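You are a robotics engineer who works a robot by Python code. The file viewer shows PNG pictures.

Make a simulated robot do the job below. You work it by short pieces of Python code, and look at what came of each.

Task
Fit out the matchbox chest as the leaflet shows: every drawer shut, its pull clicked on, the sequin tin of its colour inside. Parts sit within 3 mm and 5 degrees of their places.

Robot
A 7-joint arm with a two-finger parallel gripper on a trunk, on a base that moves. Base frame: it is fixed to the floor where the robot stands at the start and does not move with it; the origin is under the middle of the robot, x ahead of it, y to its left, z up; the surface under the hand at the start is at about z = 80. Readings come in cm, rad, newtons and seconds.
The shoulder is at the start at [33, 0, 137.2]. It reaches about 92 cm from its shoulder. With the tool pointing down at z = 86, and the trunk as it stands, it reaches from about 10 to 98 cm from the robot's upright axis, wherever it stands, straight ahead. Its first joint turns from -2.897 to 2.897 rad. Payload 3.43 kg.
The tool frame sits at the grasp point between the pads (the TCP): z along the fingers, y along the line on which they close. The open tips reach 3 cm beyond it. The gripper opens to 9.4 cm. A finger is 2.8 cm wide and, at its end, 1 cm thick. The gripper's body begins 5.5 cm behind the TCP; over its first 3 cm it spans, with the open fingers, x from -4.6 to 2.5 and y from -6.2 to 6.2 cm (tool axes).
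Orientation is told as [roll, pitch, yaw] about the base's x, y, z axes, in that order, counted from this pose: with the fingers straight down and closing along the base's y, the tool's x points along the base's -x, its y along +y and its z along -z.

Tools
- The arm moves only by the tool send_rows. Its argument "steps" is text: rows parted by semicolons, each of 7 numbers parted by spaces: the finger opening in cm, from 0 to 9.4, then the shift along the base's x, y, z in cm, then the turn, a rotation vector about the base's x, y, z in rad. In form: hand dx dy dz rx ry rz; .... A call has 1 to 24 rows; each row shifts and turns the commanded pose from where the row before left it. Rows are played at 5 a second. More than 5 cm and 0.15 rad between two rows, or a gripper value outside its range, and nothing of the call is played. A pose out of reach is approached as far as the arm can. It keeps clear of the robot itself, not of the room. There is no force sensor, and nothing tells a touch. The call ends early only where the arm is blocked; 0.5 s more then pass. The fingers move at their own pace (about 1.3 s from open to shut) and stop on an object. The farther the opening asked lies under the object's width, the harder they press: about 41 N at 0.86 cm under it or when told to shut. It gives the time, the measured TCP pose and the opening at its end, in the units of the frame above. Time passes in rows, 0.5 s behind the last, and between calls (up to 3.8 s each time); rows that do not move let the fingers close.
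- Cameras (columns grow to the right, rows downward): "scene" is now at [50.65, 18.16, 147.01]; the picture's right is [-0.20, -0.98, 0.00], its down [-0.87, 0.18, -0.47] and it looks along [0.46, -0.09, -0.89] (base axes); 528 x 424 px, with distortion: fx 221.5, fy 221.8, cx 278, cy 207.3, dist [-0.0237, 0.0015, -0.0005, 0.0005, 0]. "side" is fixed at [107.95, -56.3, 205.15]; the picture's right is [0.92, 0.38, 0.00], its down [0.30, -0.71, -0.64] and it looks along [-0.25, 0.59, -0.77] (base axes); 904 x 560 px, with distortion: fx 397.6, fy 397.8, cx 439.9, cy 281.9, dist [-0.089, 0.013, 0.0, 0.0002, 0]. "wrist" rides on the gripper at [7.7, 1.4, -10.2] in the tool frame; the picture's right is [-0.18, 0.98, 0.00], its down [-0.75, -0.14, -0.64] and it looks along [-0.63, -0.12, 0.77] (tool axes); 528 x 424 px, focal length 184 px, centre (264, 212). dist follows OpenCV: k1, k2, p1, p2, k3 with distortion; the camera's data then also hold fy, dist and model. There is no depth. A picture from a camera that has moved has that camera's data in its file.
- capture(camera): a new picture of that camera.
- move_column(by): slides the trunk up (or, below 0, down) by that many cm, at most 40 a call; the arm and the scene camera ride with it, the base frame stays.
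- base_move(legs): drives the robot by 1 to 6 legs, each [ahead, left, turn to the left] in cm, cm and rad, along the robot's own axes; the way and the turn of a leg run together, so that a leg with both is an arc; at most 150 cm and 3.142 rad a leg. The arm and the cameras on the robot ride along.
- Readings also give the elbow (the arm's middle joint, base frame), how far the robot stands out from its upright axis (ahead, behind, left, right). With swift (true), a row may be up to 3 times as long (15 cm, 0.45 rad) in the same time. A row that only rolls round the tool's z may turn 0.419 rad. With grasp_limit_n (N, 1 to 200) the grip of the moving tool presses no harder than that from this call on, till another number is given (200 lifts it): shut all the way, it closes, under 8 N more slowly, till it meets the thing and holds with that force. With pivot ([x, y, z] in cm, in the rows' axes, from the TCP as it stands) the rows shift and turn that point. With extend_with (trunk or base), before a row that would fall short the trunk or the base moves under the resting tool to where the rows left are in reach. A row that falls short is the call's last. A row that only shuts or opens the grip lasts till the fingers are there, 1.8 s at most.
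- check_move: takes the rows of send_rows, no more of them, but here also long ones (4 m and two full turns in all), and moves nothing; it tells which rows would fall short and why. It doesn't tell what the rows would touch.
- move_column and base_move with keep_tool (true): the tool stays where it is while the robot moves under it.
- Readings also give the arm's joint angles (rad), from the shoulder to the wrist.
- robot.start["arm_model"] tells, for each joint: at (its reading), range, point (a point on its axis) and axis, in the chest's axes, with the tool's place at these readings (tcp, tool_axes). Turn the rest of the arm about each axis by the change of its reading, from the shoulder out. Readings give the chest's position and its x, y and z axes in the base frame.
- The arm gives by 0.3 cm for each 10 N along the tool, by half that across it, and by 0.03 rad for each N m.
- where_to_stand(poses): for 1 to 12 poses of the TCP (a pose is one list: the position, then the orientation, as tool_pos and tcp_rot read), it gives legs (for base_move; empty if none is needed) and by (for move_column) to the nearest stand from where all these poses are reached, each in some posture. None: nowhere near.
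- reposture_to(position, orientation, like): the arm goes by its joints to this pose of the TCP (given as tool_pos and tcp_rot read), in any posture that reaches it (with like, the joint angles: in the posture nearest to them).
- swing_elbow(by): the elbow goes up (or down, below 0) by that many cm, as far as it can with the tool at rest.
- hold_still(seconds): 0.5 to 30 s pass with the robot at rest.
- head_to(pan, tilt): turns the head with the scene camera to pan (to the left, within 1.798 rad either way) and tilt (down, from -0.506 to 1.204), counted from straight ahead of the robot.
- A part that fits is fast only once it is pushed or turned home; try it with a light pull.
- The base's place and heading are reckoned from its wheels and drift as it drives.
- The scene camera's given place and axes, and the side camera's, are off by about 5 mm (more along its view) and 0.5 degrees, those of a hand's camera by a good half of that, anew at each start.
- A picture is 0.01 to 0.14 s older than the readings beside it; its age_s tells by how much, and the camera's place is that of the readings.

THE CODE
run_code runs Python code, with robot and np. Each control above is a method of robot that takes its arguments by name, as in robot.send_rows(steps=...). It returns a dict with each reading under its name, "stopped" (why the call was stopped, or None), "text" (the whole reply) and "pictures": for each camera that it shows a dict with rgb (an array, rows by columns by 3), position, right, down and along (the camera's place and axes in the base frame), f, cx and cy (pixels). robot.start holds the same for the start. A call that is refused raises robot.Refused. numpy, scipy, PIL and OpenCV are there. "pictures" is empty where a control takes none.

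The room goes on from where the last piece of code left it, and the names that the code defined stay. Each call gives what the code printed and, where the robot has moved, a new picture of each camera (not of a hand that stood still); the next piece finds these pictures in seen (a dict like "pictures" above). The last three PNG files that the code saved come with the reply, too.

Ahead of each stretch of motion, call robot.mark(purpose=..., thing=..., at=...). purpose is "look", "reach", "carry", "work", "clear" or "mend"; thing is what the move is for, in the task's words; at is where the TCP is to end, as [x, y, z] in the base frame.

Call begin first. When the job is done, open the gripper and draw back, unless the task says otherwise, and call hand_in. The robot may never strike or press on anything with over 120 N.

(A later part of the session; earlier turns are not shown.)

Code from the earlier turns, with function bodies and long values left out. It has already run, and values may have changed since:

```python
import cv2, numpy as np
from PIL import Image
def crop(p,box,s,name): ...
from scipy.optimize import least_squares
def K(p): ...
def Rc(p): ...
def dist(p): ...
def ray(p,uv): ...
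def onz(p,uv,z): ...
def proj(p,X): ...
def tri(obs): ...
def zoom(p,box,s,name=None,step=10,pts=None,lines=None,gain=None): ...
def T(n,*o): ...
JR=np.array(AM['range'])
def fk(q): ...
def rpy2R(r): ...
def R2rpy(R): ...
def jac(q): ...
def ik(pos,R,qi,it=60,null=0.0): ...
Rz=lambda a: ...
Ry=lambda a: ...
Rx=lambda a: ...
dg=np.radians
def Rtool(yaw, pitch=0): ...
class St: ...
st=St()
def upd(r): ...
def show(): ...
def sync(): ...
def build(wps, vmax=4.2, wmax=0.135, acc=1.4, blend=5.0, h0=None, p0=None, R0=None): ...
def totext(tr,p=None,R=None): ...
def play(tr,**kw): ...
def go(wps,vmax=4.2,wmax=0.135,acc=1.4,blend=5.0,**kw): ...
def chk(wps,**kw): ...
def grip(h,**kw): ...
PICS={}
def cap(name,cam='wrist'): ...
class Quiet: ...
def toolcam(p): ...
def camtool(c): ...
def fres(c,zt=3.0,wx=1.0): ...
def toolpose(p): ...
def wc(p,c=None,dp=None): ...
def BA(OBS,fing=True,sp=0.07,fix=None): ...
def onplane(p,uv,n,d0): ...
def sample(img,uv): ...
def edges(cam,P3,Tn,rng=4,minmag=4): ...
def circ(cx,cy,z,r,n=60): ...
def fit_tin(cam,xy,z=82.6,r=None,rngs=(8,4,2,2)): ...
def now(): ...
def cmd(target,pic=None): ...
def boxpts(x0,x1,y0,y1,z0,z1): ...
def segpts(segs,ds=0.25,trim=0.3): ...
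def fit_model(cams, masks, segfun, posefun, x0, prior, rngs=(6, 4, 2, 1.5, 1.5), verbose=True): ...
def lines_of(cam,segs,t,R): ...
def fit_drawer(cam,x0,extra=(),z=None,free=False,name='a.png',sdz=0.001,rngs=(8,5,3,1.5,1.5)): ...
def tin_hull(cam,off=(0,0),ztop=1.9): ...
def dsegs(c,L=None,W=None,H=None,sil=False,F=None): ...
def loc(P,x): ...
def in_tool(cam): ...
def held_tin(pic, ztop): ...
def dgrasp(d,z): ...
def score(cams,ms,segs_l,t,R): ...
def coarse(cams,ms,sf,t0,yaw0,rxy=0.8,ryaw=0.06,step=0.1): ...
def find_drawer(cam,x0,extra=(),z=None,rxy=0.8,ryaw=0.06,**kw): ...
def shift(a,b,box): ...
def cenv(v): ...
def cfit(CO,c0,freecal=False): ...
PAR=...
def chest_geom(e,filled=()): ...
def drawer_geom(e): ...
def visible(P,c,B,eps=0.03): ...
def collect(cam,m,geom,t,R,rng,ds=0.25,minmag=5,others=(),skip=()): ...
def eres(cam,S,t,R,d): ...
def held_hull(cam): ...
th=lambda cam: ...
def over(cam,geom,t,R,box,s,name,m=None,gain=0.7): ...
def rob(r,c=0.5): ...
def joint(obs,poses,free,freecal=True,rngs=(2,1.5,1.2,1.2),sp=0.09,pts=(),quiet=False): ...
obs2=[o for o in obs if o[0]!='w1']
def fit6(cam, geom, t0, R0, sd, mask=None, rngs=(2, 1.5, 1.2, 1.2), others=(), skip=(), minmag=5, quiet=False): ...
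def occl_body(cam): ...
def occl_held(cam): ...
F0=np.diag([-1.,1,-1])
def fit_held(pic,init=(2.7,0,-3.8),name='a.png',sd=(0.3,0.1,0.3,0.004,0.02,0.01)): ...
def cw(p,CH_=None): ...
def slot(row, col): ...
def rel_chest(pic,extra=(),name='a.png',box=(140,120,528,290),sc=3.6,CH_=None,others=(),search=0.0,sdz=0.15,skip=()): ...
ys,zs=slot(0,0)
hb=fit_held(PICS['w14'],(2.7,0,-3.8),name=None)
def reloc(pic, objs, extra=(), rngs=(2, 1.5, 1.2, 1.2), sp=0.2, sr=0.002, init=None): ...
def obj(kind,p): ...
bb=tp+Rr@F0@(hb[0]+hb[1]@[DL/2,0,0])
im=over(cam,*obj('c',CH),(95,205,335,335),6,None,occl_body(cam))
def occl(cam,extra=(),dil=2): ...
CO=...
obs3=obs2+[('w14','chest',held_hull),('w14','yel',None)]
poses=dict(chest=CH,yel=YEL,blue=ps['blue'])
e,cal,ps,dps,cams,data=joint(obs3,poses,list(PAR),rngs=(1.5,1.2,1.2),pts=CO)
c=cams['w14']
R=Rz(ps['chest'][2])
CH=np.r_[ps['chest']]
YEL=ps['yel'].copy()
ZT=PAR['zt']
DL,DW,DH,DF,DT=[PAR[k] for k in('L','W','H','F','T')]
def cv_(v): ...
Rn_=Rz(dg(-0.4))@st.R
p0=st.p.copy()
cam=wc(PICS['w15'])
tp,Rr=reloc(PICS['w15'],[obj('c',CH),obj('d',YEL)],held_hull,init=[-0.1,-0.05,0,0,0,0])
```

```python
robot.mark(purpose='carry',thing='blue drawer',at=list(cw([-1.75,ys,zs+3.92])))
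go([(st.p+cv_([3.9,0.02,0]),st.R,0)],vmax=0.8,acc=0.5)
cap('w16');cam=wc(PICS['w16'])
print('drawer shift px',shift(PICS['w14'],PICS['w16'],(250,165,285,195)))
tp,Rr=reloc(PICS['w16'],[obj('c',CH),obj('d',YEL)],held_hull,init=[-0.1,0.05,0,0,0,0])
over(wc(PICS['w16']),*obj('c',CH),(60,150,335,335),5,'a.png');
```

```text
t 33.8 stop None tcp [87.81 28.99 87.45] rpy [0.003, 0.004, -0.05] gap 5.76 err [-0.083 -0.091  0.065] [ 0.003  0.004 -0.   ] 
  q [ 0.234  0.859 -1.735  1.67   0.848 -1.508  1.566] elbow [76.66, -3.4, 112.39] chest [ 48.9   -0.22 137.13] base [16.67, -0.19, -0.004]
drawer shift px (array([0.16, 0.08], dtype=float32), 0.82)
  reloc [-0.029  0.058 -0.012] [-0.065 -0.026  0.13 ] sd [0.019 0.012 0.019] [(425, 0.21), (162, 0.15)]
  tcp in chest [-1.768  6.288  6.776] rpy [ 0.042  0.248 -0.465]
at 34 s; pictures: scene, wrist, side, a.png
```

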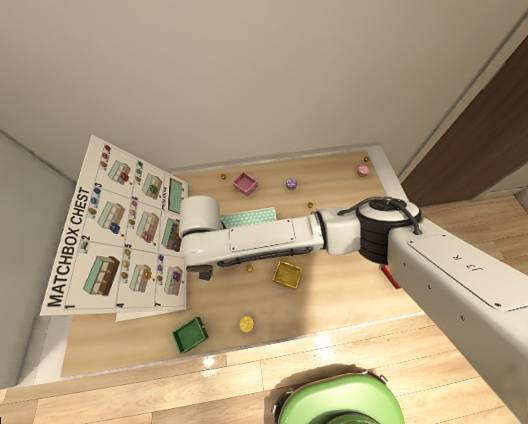

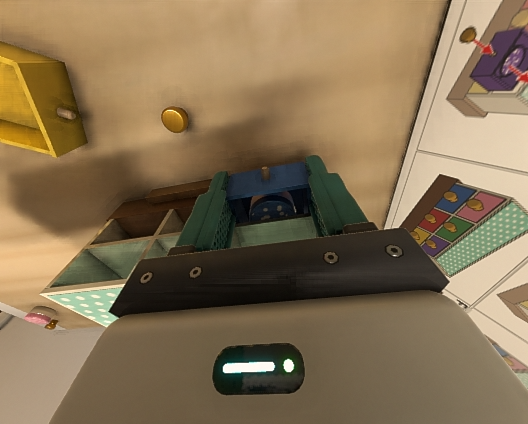

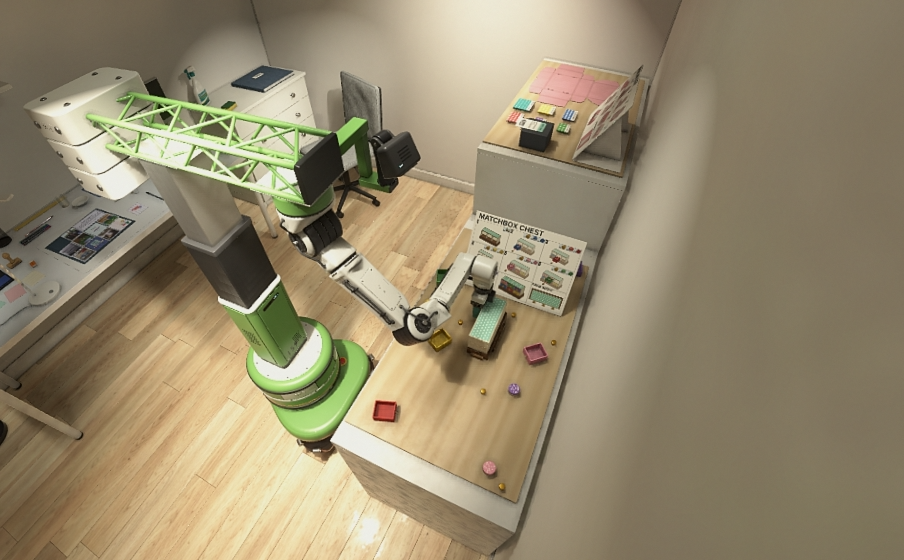

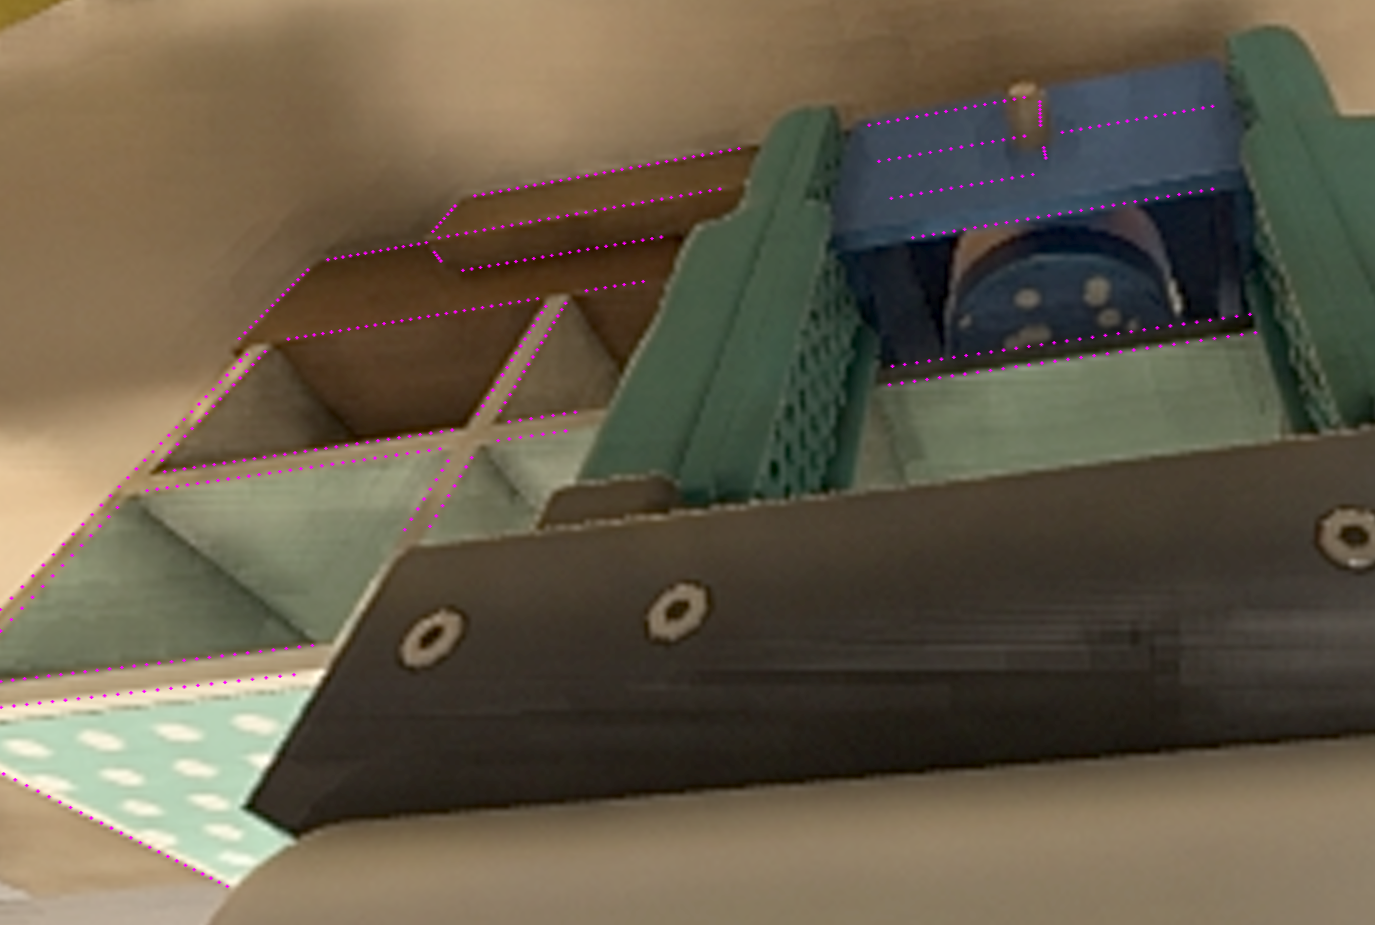

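```python
robot.mark(purpose='work',thing='blue drawer',at=list(cw([-1.45,ys,zs+3.9])))
p0=st.p.copy();R_=st.R.copy()
play([(6.5,p0,R_)]+build([(p0+cv_([-2.55,0,0]),R_,6.5)],acc=0.8,h0=6.5)+[(2.6,p0+cv_([-2.55,0,0]),R_)])
cap('w17');cam=wc(PICS['w17'])
zoom(cam,(170,130,350,260),6,'a.png',gain=0.7)
```

```text
t 37.3 stop None tcp [85.26 29.34 87.27] rpy [0.003, 0.002, -0.05] gap 2.85 err [-0.085  0.155 -0.115] [ 0.003  0.002 -0.   ] 
  q [ 0.257  0.838 -1.773  1.737  0.817 -1.531  1.618] elbow [76.15, -3.63, 111.69] chest [ 48.9   -0.22 137.13] base [16.67, -0.19, -0.004]
at 37 s; pictures: scene, wrist, side, a.png
```

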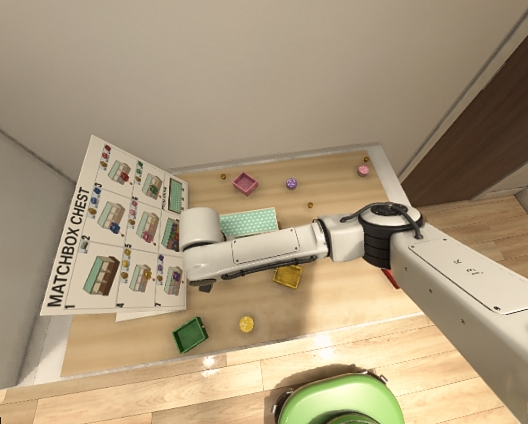

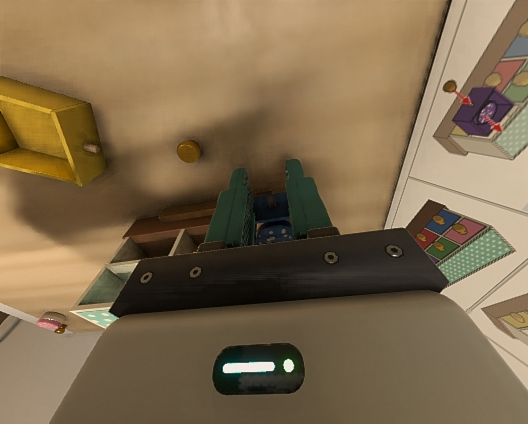

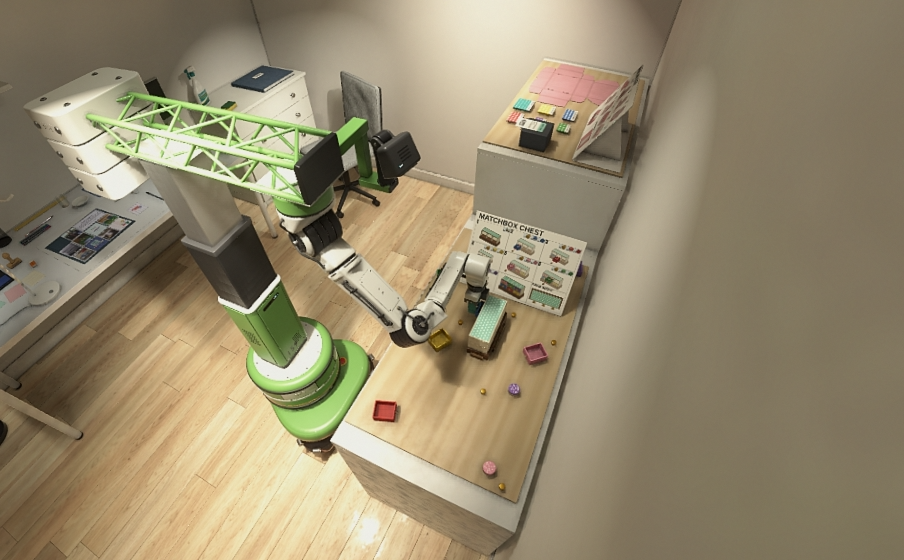

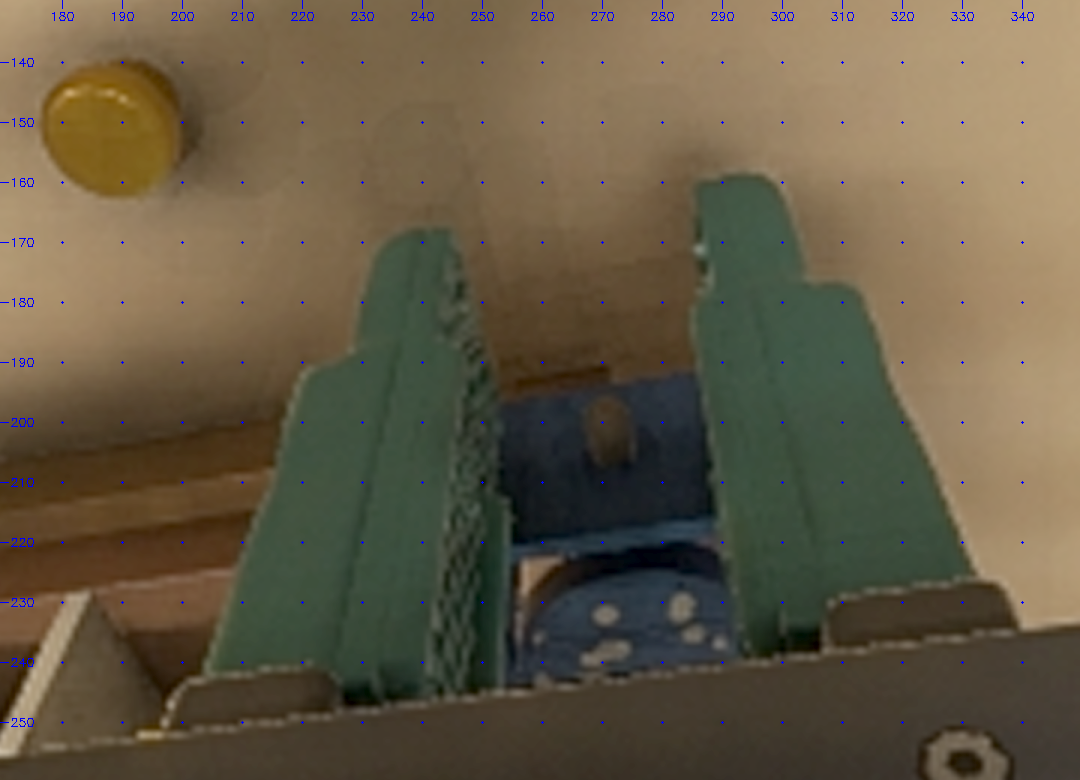

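```python
tp,Rr=reloc(PICS['w17'],[obj('c',CH),obj('d',YEL)],lambda c:[cw([0,0,0])+boxpts(-2.6,0,3.3,9.3,2.8,6.1)@Rz(CH[2]).T],init=[-0.05,-0.1,0.1,0,0,0])
go([(st.p+cv_([-1.47-tp[0],0,0]),st.R,2.6)],vmax=0.7,acc=0.5)
cap('w18')
tp,Rr=reloc(PICS['w18'],[obj('c',CH),obj('d',YEL)],None,init=[-0.05,0,0,0,0,0])
over(wc(PICS['w18']),*obj('c',CH),(100,130,350,300),5,'a.png');
```

```text
reloc [ 0.049 -0.055  0.013] [0.034 0.089 0.072] sd [0.021 0.011 0.021] [(335, 0.17), (215, 0.12)]
  tcp in chest [-4.231  6.318  6.713] rpy [ 0.194  0.246 -0.481]
t 38.8 stop None tcp [88.08 29.2  87.39] rpy [0.001, 0.004, -0.049] gap 2.58 err [-0.024  0.128  0.005] [0.001 0.004 0.001] 
  q [ 0.227  0.859 -1.728  1.66   0.852 -1.508  1.557] elbow [76.97, -2.74, 112.47] chest [ 48.9   -0.21 137.13] base [15.92, 0.16, -0.004]
  reloc [-0.172  0.051 -0.089] [0.012 0.036 0.116] sd [0.014 0.009 0.016] [(589, 0.21), (155, 0.13)]
  tcp in chest [-1.621  6.412  6.767] rpy [ 0.065  0.193 -0.257]
at 39 s; pictures: scene, wrist, side, a.png
```

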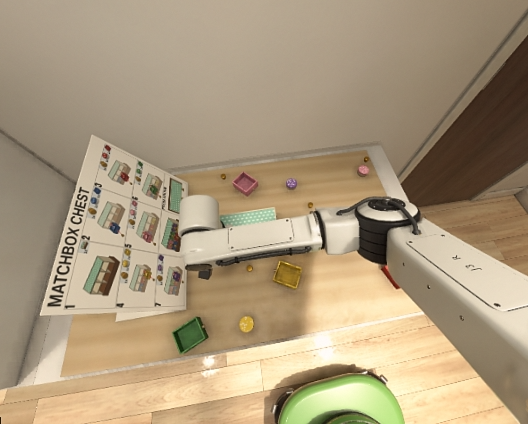

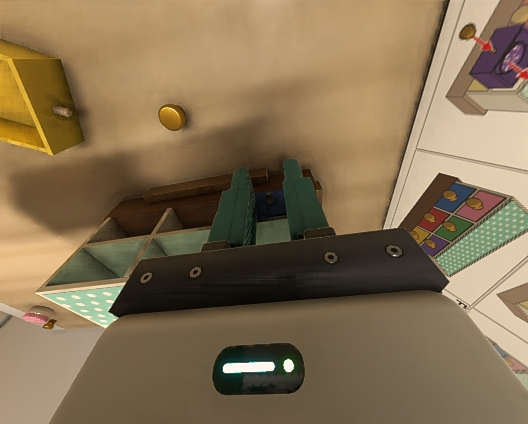

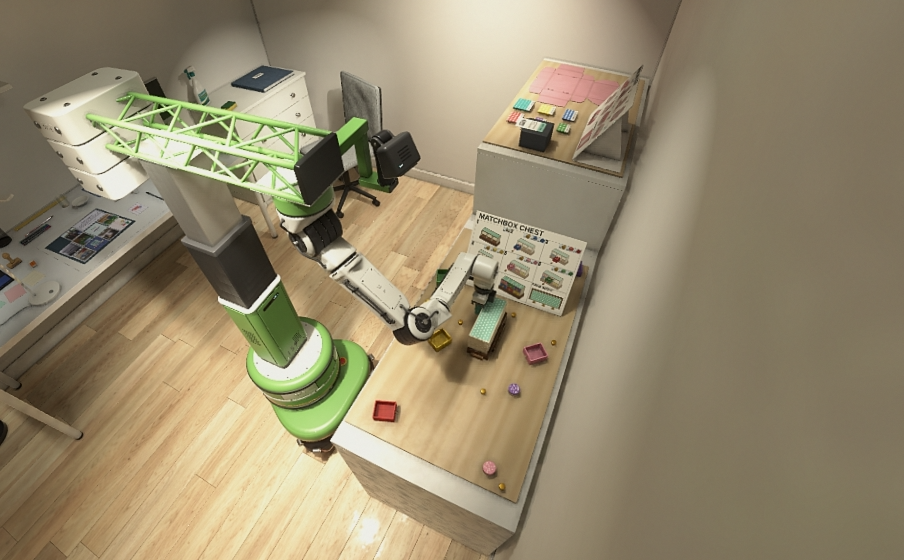

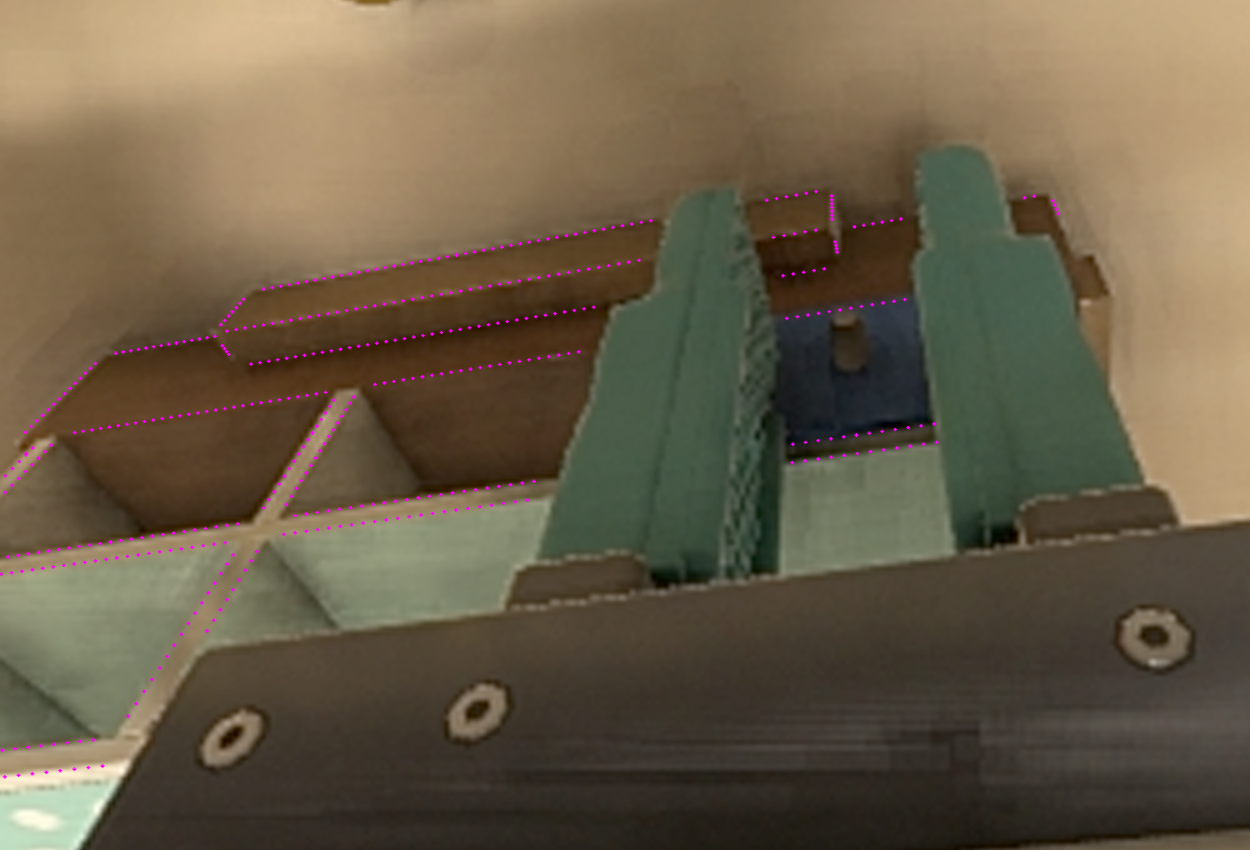

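```python
def zc(pic,c,r=22,s=11,**kw): return zoom(pic,(int(c[0])-r,int(c[1])-r,int(c[0])+r,int(c[1])+r),s,step=5,**kw)
Image.fromarray(np.vstack([np.hstack([zc(PICS['w6'],(46,143)),zc(PICS['w6'],(470,271)),zc(PICS['w6'],(345,166))]),np.hstack([zc(PICS['w18'],(173,117)),zc(PICS['w3'],(93,261)),zc(PICS['w5'],(66,292))])])).save('a.png')
Image.fromarray(np.vstack([np.hstack([zc(PICS[n],c,16,15,gain=0.6) for n,c in (('w18',(63,111)),('w15',(106,163)),('w13',(265,173)))]),np.hstack([zc(PICS[n],c,16,15,gain=0.6) for n,c in (('w18',(270,199)),('w2',(476,180)),('w10',(492,240)))])])).save('b.png')
```

```text
at 39 s; pictures: a.png, b.png
```

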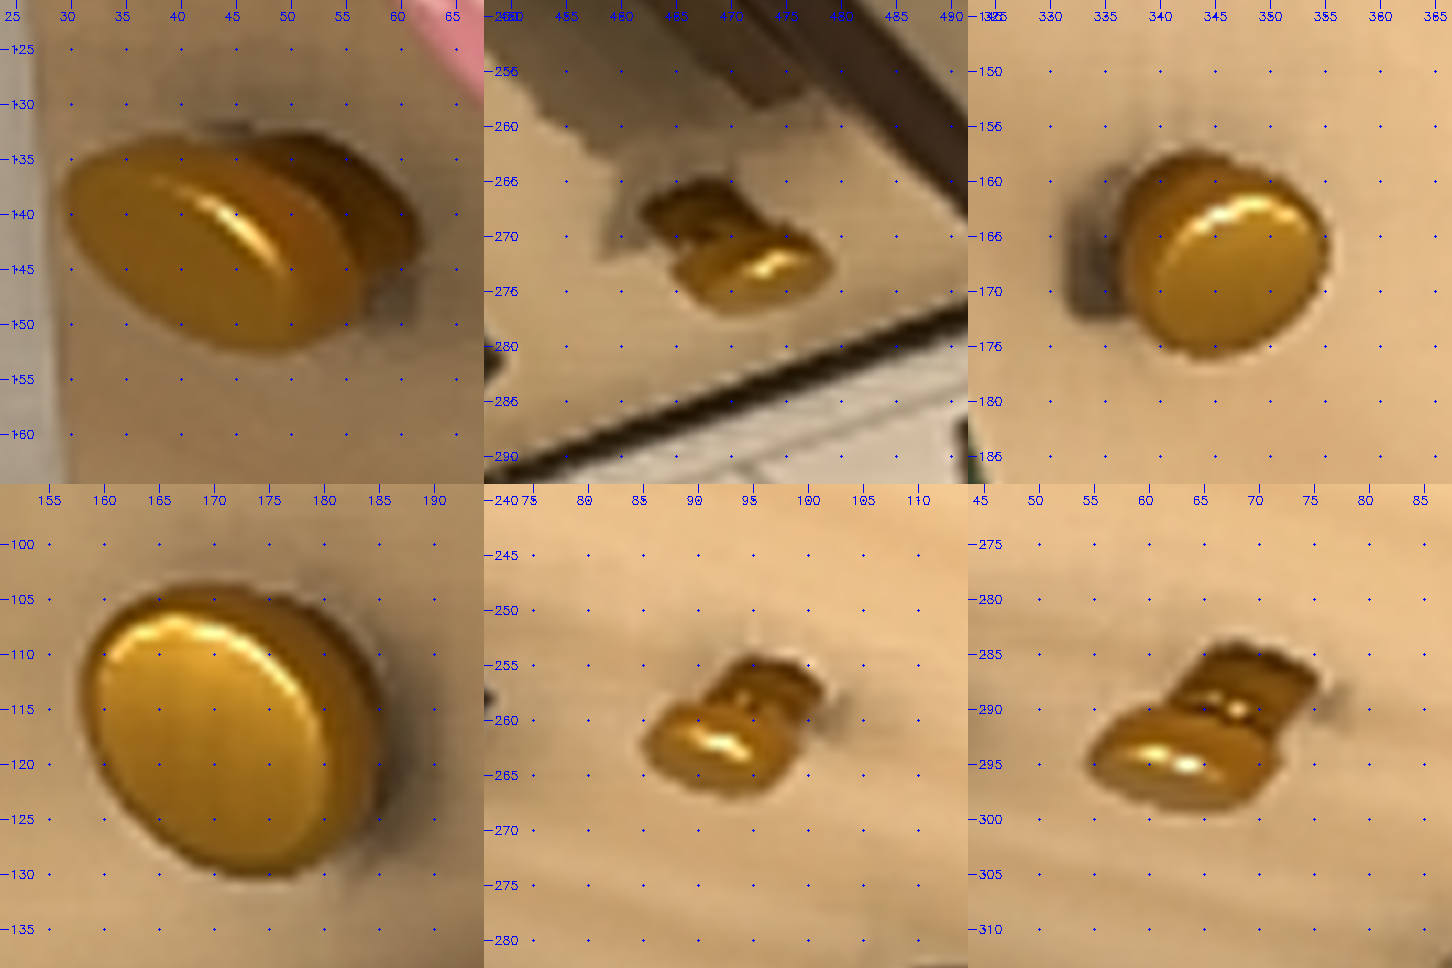

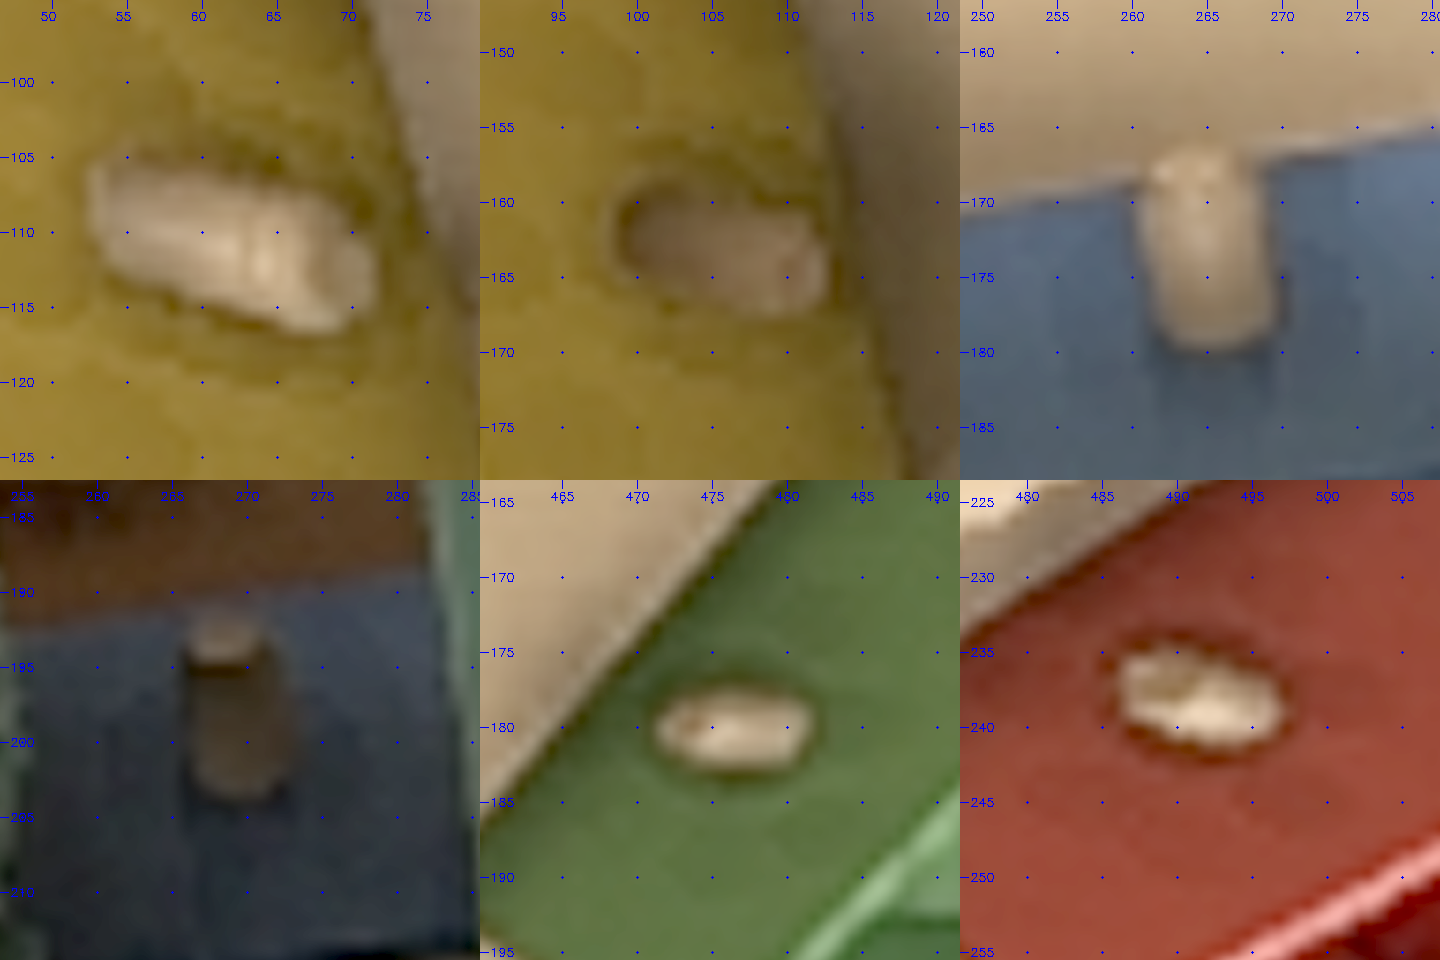

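```python
from scipy.spatial import ConvexHull
AA=np.linspace(0,2*np.pi,48,endpoint=False)
def basis(a):
    a=a/np.linalg.norm(a);u=np.cross(a,[0,1,0.] if abs(a[1])<0.9 else [1.,0,0]);u/=np.linalg.norm(u);return a,u,np.cross(a,u)
def rev_hulls(cam,parts,p,a):
    a,u,v=basis(np.array(a,float));H=[]
    for prof in parts:
        P=np.vstack([p+h*a+r*(np.outer(np.cos(AA),u)+np.outer(np.sin(AA),v)) for r,h in prof]);uv=proj(cam,P);h=ConvexHull(uv);H.append((uv[h.vertices],h.equations))
    return H
def sdist(H,e): return np.min([(e@q[:,:2].T+q[:,2]).max(1) for _,q in H],0)
def sil_pts(H,ds=0.8):
    P=[];N=[]
    for i,(V,_) in enumerate(H):
        W=np.vstack([V,V[:1]]);s=np.r_[0,np.cumsum(np.linalg.norm(np.diff(W,axis=0),axis=1))];t=np.arange(0,s[-1],ds)
        f=lambda t:np.c_[np.interp(t%s[-1],s,W[:,0]),np.interp(t%s[-1],s,W[:,1])];p=f(t);d=f(t+0.5)-f(t-0.5);d/=np.linalg.norm(d,axis=1)[:,None];n=np.c_[d[:,1],-d[:,0]]
        n*=np.sign(((p-V.mean(0))*n).sum(1))[:,None];oth=[h for j,h in enumerate(H) if j!=i]
        k=sdist(oth,p)>0.7 if oth else np.ones(len(p),bool);P.append(p[k]);N.append(n[k])
    return np.vstack(P),np.vstack(N)
def sil_edges(cam,H,rng,mask=None,mode='blue',minmag=4):
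    p,n=sil_pts(H);img=cam['rgb'].astype(float);o=np.arange(-rng-0.75,rng+0.76,0.25);pr=sample(img,p[:,None]+o[None,:,None]*n[:,None]);d=pr[:,4:]-pr[:,:-4];oo=o[2:-2]
    g=d[...,2] if mode=='blue' else np.linalg.norm(d,axis=2)
    i=(g*np.exp(-0.5*(oo/(1.2*rng))**2))[:,1:-1].argmax(1)+1;k=np.arange(len(i))
    for _ in range(3): i=np.clip(i+(g[k,i+1]>g[k,i]).astype(int)-(g[k,i-1]>g[k,i]).astype(int),1,len(oo)-2)
    a,b,c_=g[k,i-1],g[k,i],g[k,i+1];den=np.minimum(a-2*b+c_,-1e-6);dd=oo[i]+0.25*np.clip(0.5*(a-c_)/den,-1,1);ok=(b>minmag)&(np.abs(dd)<rng)
    if mask is not None: q=np.clip(np.round(p).astype(int),0,[mask.shape[1]-1,mask.shape[0]-1]);ok&=~mask[q[:,1],q[:,0]]
    return (p+dd[:,None]*n)[ok]
PU=dict(rs=0.65,hs=0.85,rh=0.92,h0=1.1,h1=1.75,rr=0.2)
def pull_parts(e):
    rh,h0,h1,rr=e['rh'],e['h0'],e['h1'],e['rr'];k=0.293*rr
    return [[(e['rs'],0),(e['rs'],e['hs'])],[(rh-rr,h0),(rh-k,h0+k),(rh,h0+rr),(rh,h1-rr),(rh-k,h1-k),(rh-rr,h1)]]
def sil_draw(cam,H,r=20,s=11,gain=0.7,e=None):
    c=np.vstack([h[0] for h in H]).mean(0);ls=[(V[i],V[(i+1)%len(V)]) for V,_ in H for i in range(len(V))]
    return zoom(cam,(int(c[0])-r,int(c[1])-r,int(c[0])+r,int(c[1])+r),s,step=0,lines=ls,gain=gain)
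views=[('w6',(42,143)),('w6',(472,274)),('w6',(346,167)),('w18',(171,117.5)),('w3',(92,262.5)),('w5',(63,295)),('w7',(486,290)),('w14',(201,176))]
cams=[wc(PICS[n]) for n,_ in views];xy=np.array([onz(c,uv,ZT+1.5)[:2] for c,(_,uv) in zip(cams,views)]);print(xy)
ks=list(PU);x=np.r_[[PU[k] for k in ks],xy.ravel()];x0=x.copy()
hl=lambda x:[rev_hulls(c,pull_parts(dict(zip(ks,x[:6]))),np.r_[x[6+2*i:8+2*i],ZT],[0,0,1]) for i,c in enumerate(cams)]
for rng in(3,2,1.5,1.2):
    E=[sil_edges(c,H,rng) for c,H in zip(cams,hl(x))]
    s=least_squares(lambda v:np.r_[np.concatenate([rob(sdist(H,e),0.6) for H,e in zip(hl(v),E)])/0.5,(v[:6]-x0[:6])/0.2],x,diff_step=1e-5,max_nfev=15);x=s.x
print(dict(zip(ks,np.round(x[:6],3))),np.sqrt(np.diag(np.linalg.inv(s.jac.T@s.jac)))[:6],x[6:].reshape(-1,2))
ims=[sil_draw(c,H,20,9) for c,H in zip(cams,hl(x))];Image.fromarray(np.vstack([np.hstack(ims[:4]),np.hstack(ims[4:])])).save('a.png')
```

```text
[[113.655 -25.813]
 [100.072  33.301]
 [ 99.063  -0.131]
 [ 82.453  23.21 ]
 [ 98.587   0.246]
 [ 98.458   0.291]
 [100.042  32.569]
 [ 82.303  23.358]]
{'rs': np.float64(0.617), 'hs': np.float64(0.85), 'rh': np.float64(0.87), 'h0': np.float64(0.927), 'h1': np.float64(1.561), 'rr': np.float64(0.131)} [0.007 0.2   0.005 0.032 0.021 0.038] [[113.856 -25.938]
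 [100.01   33.639]
 [ 99.151   0.098]
 [ 82.479  23.111]
 [ 99.174   0.124]
 [ 99.135   0.122]
 [100.009  33.52 ]
 [ 82.458  23.105]]
at 39 s; pictures: a.png
```

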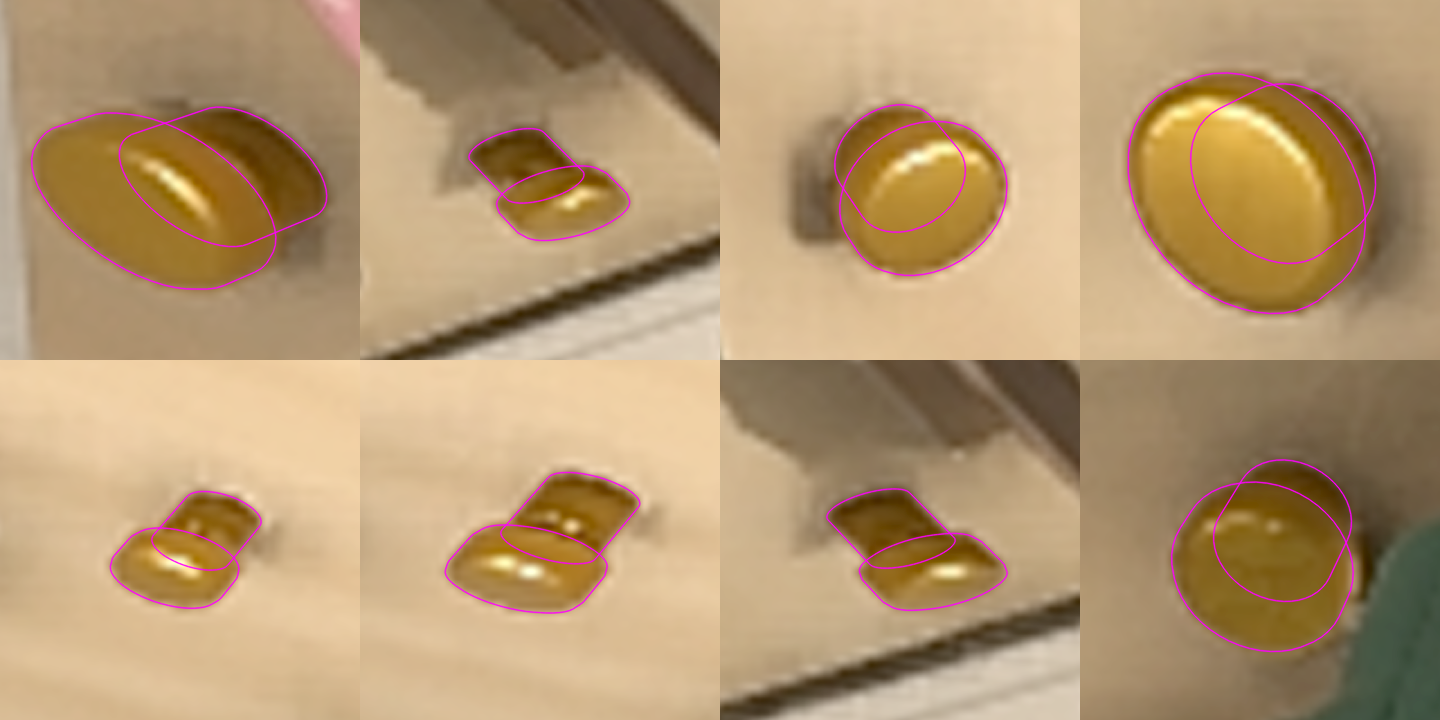

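```python
PU.update(dict(zip(ks,x[:6])));PU['hs']=0.95;PULLS={'A':np.array([82.47,23.11]),'B':np.array([99.15,0.11]),'C':np.array([100.01,33.6]),'D':np.array([113.86,-25.94])}
def pin_parts(r,l,c=0.1): return [[(r,0),(r,l-c),(r-c*0.8,l)]]
vs=[]
for n in('w14','w15','w16','w17','w18'):
    c=wc(PICS[n]);t,R=fit6(c,drawer_geom(PAR),np.r_[YEL[:2],ZT],Rz(YEL[2]),[.1,.1,.05,.001,.001,.003],quiet=True);vs.append((c,t,R))
for n in('w13','w14','w11'):
    c=wc(PICS[n]);h=fit_held(PICS[n],(2.7,0,-3.8),name=None);vs.append((c,c['tp']+c['tR']@F0@h[0],c['tR']@F0@h[1]))
x=np.array([0.3,0.7,1.6,0.0,0.1])
hl=lambda x:[rev_hulls(c,pin_parts(x[0],x[1],x[4]),t+R@[-DL/2,x[3],x[2]],-R[:,0]) for c,t,R in vs]
for rng in(2.5,2,1.5,1.2):
    E=[sil_edges(c,H,rng,mode='col',minmag=8) for (c,_,_),H in zip(vs,hl(x))]
    s=least_squares(lambda v:np.r_[np.concatenate([rob(sdist(H,e),0.6) for H,e in zip(hl(v),E)])/0.5,(v[4]-0.1)/0.05],x,max_nfev=15);x=s.x
print(x,np.sqrt(np.diag(np.linalg.inv(s.jac.T@s.jac))))
ims=[sil_draw(c,H,15,12) for (c,_,_),H in zip(vs,hl(x))];Image.fromarray(np.vstack([np.hstack(ims[:4]),np.hstack(ims[4:])])).save('a.png')
```

```text
fit6 d [-0.035 -0.005  0.039] [0.004 0.049 0.329] sd [0.021 0.012 0.029] [0.217 0.237 0.235] n 138 med 0.14
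  held [ 2.715 -0.005 -3.761] [0.004 0.049 0.329] back bottom [ 6.104  0.014 -3.764] front bottom [-0.673 -0.025 -3.758]
  fit6 d [-0.058 -0.003  0.069] [-0.027  0.108  0.289] sd [0.021 0.012 0.029] [0.217 0.243 0.235] n 139 med 0.12
  held [ 2.692 -0.003 -3.731] [-0.027  0.108  0.289] back bottom [ 6.081  0.014 -3.737] front bottom [-0.696 -0.021 -3.725]
  fit6 d [ 0.035 -0.031 -0.021] [ 0.025 -0.029 -0.15 ] sd [0.019 0.011 0.022] [0.206 0.265 0.18 ] n 191 med 0.14
  held [ 2.535 -0.031 -3.821] [ 0.025 -0.029 -0.15 ] back bottom [ 5.924 -0.04  -3.819] front bottom [-0.854 -0.022 -3.822]
[0.272 0.819 1.619 0.003 0.104] [0.003 0.015 0.006 0.003 0.021]
at 39 s; pictures: a.png
```

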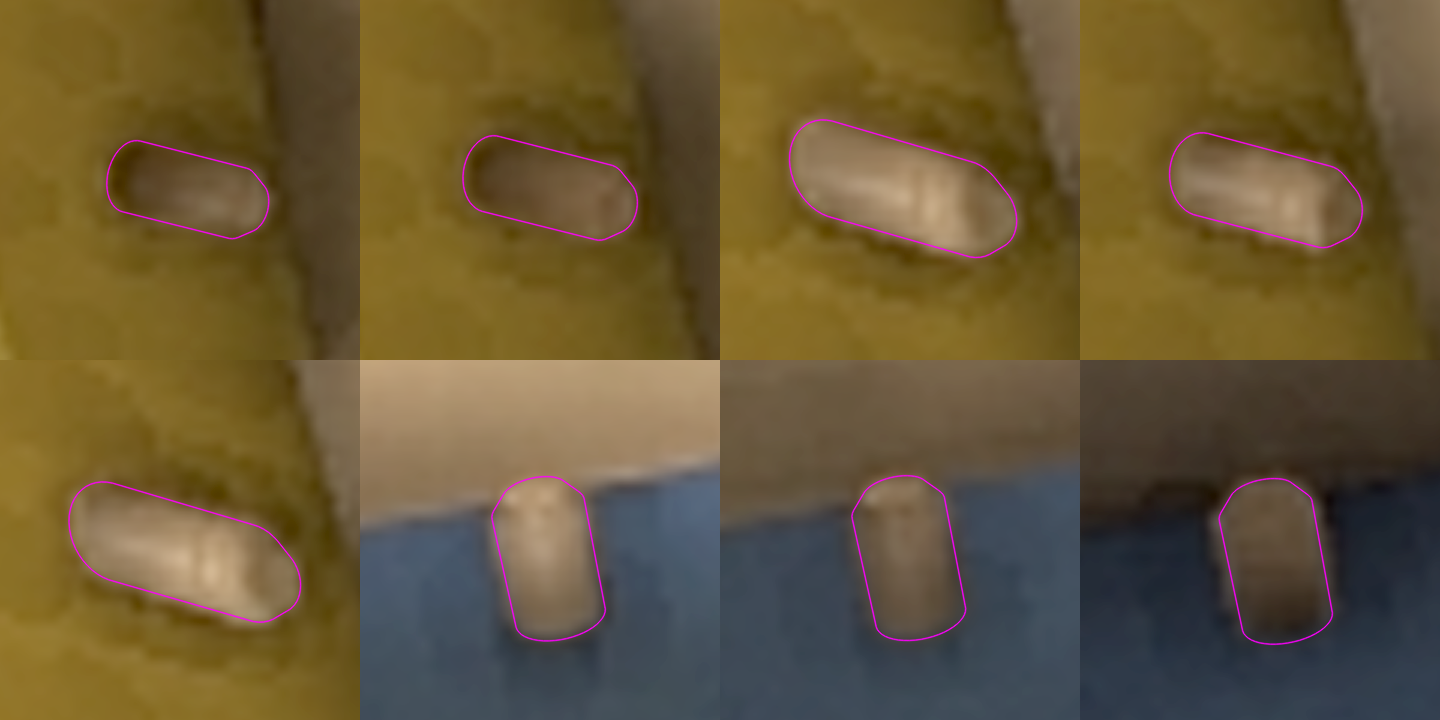

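```python
PIN=dict(r=0.272,l=0.81,h=1.615)
KT=np.array([-0.77,0,2.37])
def surf(x0,x1,y0,y1,z0,z1,d=1.0):
    g=[np.linspace(a,b,max(2,int(np.ceil(abs(b-a)/d))+1)) for a,b in((x0,x1),(y0,y1),(z0,z1))];P=np.array(np.meshgrid(*g)).reshape(3,-1).T
    k=np.isclose(P[:,0],x0)|np.isclose(P[:,0],x1)|np.isclose(P[:,1],y0)|np.isclose(P[:,1],y1)|np.isclose(P[:,2],z0)|np.isclose(P[:,2],z1);return P[k]
BODY=np.vstack([surf(-4.6,2.5,-6.2,6.2,-8.5,-5.5,1.2),surf(-4.8,4.2,-6.2,6.2,-13,-8.5,1.5)]);CAMB=np.vstack([surf(6,10.8,-1.4,4.2,-14,-8.6,1.4),surf(4,7,-1,3,-14,-11,1.5)])
def fingers(g): return np.vstack([surf(-1.45,1.45,s*g/2,s*(g/2+1),0.3,3,0.7) for s in(-1,1)]+[surf(-1.6,1.6,s*g/2,s*(g/2+1.5),-5.5,0.3,1) for s in(-1,1)])
def sd_box(P,c,R,h): q=np.abs((P-c)@R)-h;return np.linalg.norm(np.maximum(q,0),axis=1)+np.minimum(q.max(1),0)
OBJ={'yel':('d',YEL),'red':('d',[73.8,-18.3,dg(200)]),'green':('d',[68.6,39.9,dg(110)]),'pink':('d',[108.6,20.6,dg(45)]),'ytin':('t',[68.3,26.0]),'ptin':('t',[108.6,4.6]),'ktin':('t',[109.3,-22.6]),'gtin':('t',[82,65.3]),
     'A':('p',PULLS['A']),'B':('p',PULLS['B']),'C':('p',PULLS['C']),'D':('p',PULLS['D']),'E':('p',[116.9,27.6])}
SHIFT=np.zeros(3)
def env(skip=()):
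    E={};Rk=Rz(CH[2])
    E['table']=(cw([3,1.5,-40]),Rk,np.array([30,57,40.]));E['chest']=(cw([3.6,0,5.2]),Rk,np.array([3.6,9.65,5.2]));E['plinth']=(cw([3.95,0,1.45]),Rk,np.array([4.85,11.1,1.45]))
    E['wall']=(cw([35.0+50,0,0]),Rk,np.array([50,300,300.]));E['cabinet']=(cw([5,58.3+40,-22]),Rk,np.array([30,40,60.]))
    a=np.arctan2(15,26.2);E['leaflet']=(cw([6.3,26.6,13.2]),Rk@Rx(-a),np.array([21.2,0.4,15.3]));E['leafbase']=(cw([6.3,28,0.1]),Rk,np.array([21.2,9,0.2]))
    for k,(t,p) in OBJ.items():
        h={'d':[3.8,2.9,1.6],'t':[1.9,1.9,1.13],'p':[.87,.87,.78]}[t];E[k]=(np.array([p[0],p[1],ZT+h[2]]),Rz(p[2]) if t=='d' else np.eye(3),np.array(h))
    return {k:v for k,v in E.items() if k not in skip}
def clear(tr,skip=(),held=None,thr=2.5,q=None,ch=None):
    E=env(skip);best={};q=st.q.copy() if q is None else q;ch=st.ch if ch is None else ch;emax=0;lim=9
    for i,(h,p,R) in enumerate(tr):
        q,e,pts=ik(p-ch,R,q,it=10);emax=max(emax,e);pts=pts+ch;lim=min(lim,np.min(np.minimum(q-JR[:,0],JR[:,1]-q)));ax=fk(q)[3]
        parts={'fing':(fingers(max(h,1.7))@R.T+p,0),'body':(BODY@R.T+p,0),'cam':(CAMB@R.T+p,0),'wrist':(np.array([pts[5]+s*ax[5] for s in(-2.5,0,2.5)]+[pts[6]]),5.2),'fore':(np.linspace(pts[3],pts[5],10),5.5),'upper':(np.linspace(pts[1],pts[3],8),7)}
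        if held is not None: parts['held']=(held@R.T+p,0)
        for pn,(P,r) in parts.items():
            for en,b in E.items():
                d=sd_box(P,*b).min()-r
                if d<best.get((pn,en),(99,))[0]: best[(pn,en)]=(d,i)
    print('  rows',len(tr),'ik err',round(emax,2),'joint margin',round(lim,2),'q',np.round(q,2),'| near:',', '.join('%s-%s %.1f@%d'%(*k,*v) for k,v in sorted(best.items(),key=lambda kv:kv[1][0]) if v[0]<(thr if k[0] in('fing','body','held') else thr+2.5)))
    return q
def pullpose(xy,yaw,dz=0): R=Rtool(yaw,dg(-45));return np.array([xy[0],xy[1],ZT+1.245+dz])-R@KT,R
def presspose(row,col,gap): # gap: socket's end to the drawer's front
    y,z=slot(row,col);R=Rtool(CH[2],dg(45));return cw([-gap-1.245,y,z+PIN['h']])-R@KT,R
for yw in(110,130,160):
    pp,Rp=pullpose(PULLS['A'],dg(yw),2.5);pg,_=pullpose(PULLS['A'],dg(yw))
    w=[(st.p+cv_([-4,0,1]),st.R,3,2),(np.array([80.5,26,90]),Rtool(dg(yw*0.55),dg(-15)),3.5,8),(pp,Rp,3.5,0),(pg,Rp,3.5)]
    tr=build(w);q=clear(tr,skip=('A',))
    pi,Ri=presspose(0,0,2.5);pe,_=presspose(0,0,0)
    tr2=build([(pg+[0,0,3],Rp,0,2),(np.array([81,27,89]),Rtool(dg(yw*0.4),dg(5)),0,8),(pi,Ri,0,0),(pe,Ri,0)],p0=pg,R0=Rp,h0=0);clear(tr2,skip=('A',),q=q)
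```

```text
rows 21 ik err 0.0 joint margin 0.24 q [-0.23  1.12 -2.2   1.49  1.15 -1.75  0.09] | near: fing-table 0.3@20, fing-chest 0.7@0, fing-plinth 1.1@0, body-chest 1.6@13
  rows 23 ik err 0.0 joint margin 0.24 q [ 0.33  0.59 -2.02  1.65 -0.25 -1.54  1.79] | near: fing-chest 0.3@22, fing-plinth 0.8@22, fing-table 1.3@0, body-chest 1.6@5, cam-ytin 1.9@20, cam-green 2.4@20, cam-table 4.1@20
  rows 23 ik err 0.0 joint margin 0.23 q [-0.18  1.11 -2.3   1.64  0.9  -1.76 -0.06] | near: fing-table 0.3@22, fing-chest 0.7@0, fing-plinth 1.1@0, body-chest 2.1@0
  rows 25 ik err 0.0 joint margin 0.23 q [ 0.34  0.56 -2.01  1.64 -0.27 -1.53  1.76] | near: fing-chest 0.3@24, fing-plinth 0.8@24, fing-table 1.3@0, cam-ytin 1.9@22, cam-green 2.4@22, cam-table 4.1@22
  rows 27 ik err 0.0 joint margin 0.14 q [ 0.01  1.05 -2.43  1.81  0.38 -1.73 -0.43] | near: fing-table 0.3@26, fing-chest 0.7@0, fing-plinth 1.1@0, body-chest 2.1@0
  rows 28 ik err 0.0 joint margin 0.14 q [ 0.36  0.53 -1.99  1.64 -0.29 -1.52  1.73] | near: fing-chest 0.3@27, fing-plinth 0.8@27, fing-table 1.3@0, cam-ytin 1.9@25, cam-green 2.3@25, cam-table 4.1@25
at 39 s; pictures: none, as the robot has not moved
```

```python
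yw=130
off=st.p-wc(PICS['w18'])['tp'];print('off',off)
pp,Rp=pullpose(PULLS['A'],dg(yw),2.5);pg,_=pullpose(PULLS['A'],dg(yw))
w=[(st.p+cv_([-4,0,1]),st.R,3,2),(np.array([80.5,26,90]),Rtool(dg(yw*0.55),dg(-15)),3.5,8),(pp+off*0.5,Rp,3.5)]
chk(w)
```

```text
off [ 0.208 -0.198  0.02 ]
22 rows; every row is in reach
  my ik [-0.17  1.18 -2.3   1.73  0.94 -1.78 -0.03] 0.0 elbow [ 81.   8. 121.] lowest 112
at 39 s; pictures: scene, wrist, side
```

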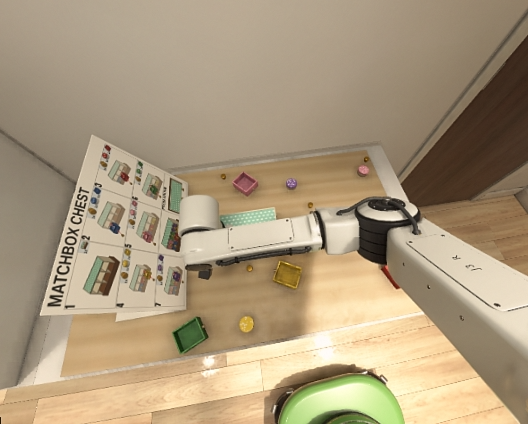

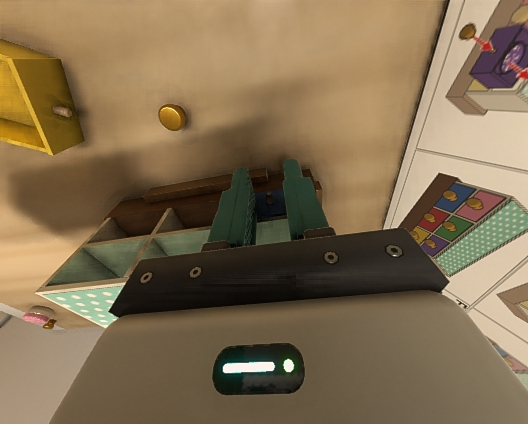

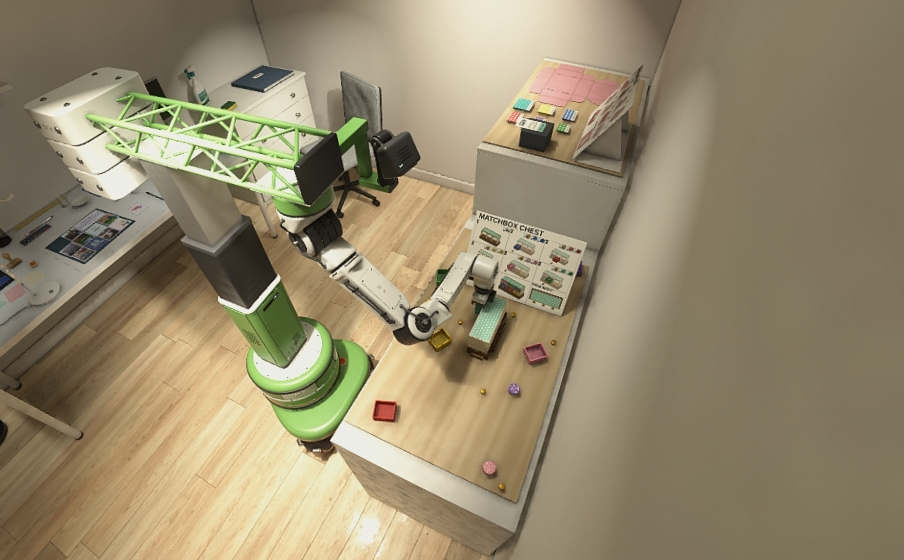

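```python
robot.mark(purpose='reach',thing='pull for the blue drawer',at=list(pg))
go(w)
cap('w19');cam=wc(PICS['w19'])
def find_pull(cam,xy,mask=None,name='b.png',z=None):
    z=ZT if z is None else z
    # start from the brass blob nearest to the expected place
    im=cam['rgb'].astype(float);b=((im[...,2]<0.42*im[...,0])&(im[...,1]<0.85*im[...,0])&(im[...,1]>0.4*im[...,0])).astype(np.uint8)
    n,l,stt,cen=cv2.connectedComponentsWithStats(b);u=proj(cam,[xy[0],xy[1],z+1.1])[0];k=[i for i in range(1,n) if stt[i,4]>25]
    i=min(k,key=lambda i:np.linalg.norm(cen[i]-u));x=onz(cam,cen[i],z+1.1)[:2] if np.linalg.norm(cen[i]-u)<25 else np.array(xy[:2],float)
    hl=lambda v:rev_hulls(cam,pull_parts(PU),np.r_[v[:2],z+v[2]],[0,0,1]);x=np.r_[x,0]
    for rng in(3,2,1.2):
        E=sil_edges(cam,hl(x),rng,mask);s=least_squares(lambda v:np.r_[rob(sdist(hl(v),E),0.5)/0.5,v[2]/0.04],x,diff_step=None);x=s.x
    print('  pull at',x,'n',len(E),'med',round(np.median(np.abs(sdist(hl(x),E))),2))
    if name: Image.fromarray(sil_draw(cam,hl(x),28,8)).save(name)
    return x[:2]
tp,Rr=reloc(PICS['w19'],[obj('c',CH),obj('d',YEL)],None,rngs=(3,2,1.5,1.2));cam=wc(PICS['w19'])
over(cam,*obj('c',CH),(150,0,528,260),3.2,'a.png');
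xy=find_pull(cam,PULLS['A'],occl(cam))
```

```text
t 43.6 stop None tcp [81.74 24.   86.66] rpy [0.002, 0.788, 2.271] gap 3.44 err [-0.107  0.122  0.087] [-0.003 -0.001  0.001] 
  q [-0.201  1.211 -2.321  1.74   0.986 -1.754  0.   ] elbow [81.5, 8.96, 121.57] chest [ 49.04  -0.17 137.01] base [15.93, 0.16, -0.004]
  reloc [-0.106  0.06  -0.052] [ 0.134  0.221 -0.123] sd [0.004 0.005 0.005] [(949, 0.25), (308, 0.12)]
  tcp in chest [-7.69   0.937  5.989] rpy [  0.146  44.935 132.313]
  pull at [82.532 23.032 -0.004] n 53 med 0.25
at 44 s; pictures: scene, wrist, side, a.png, b.png
```

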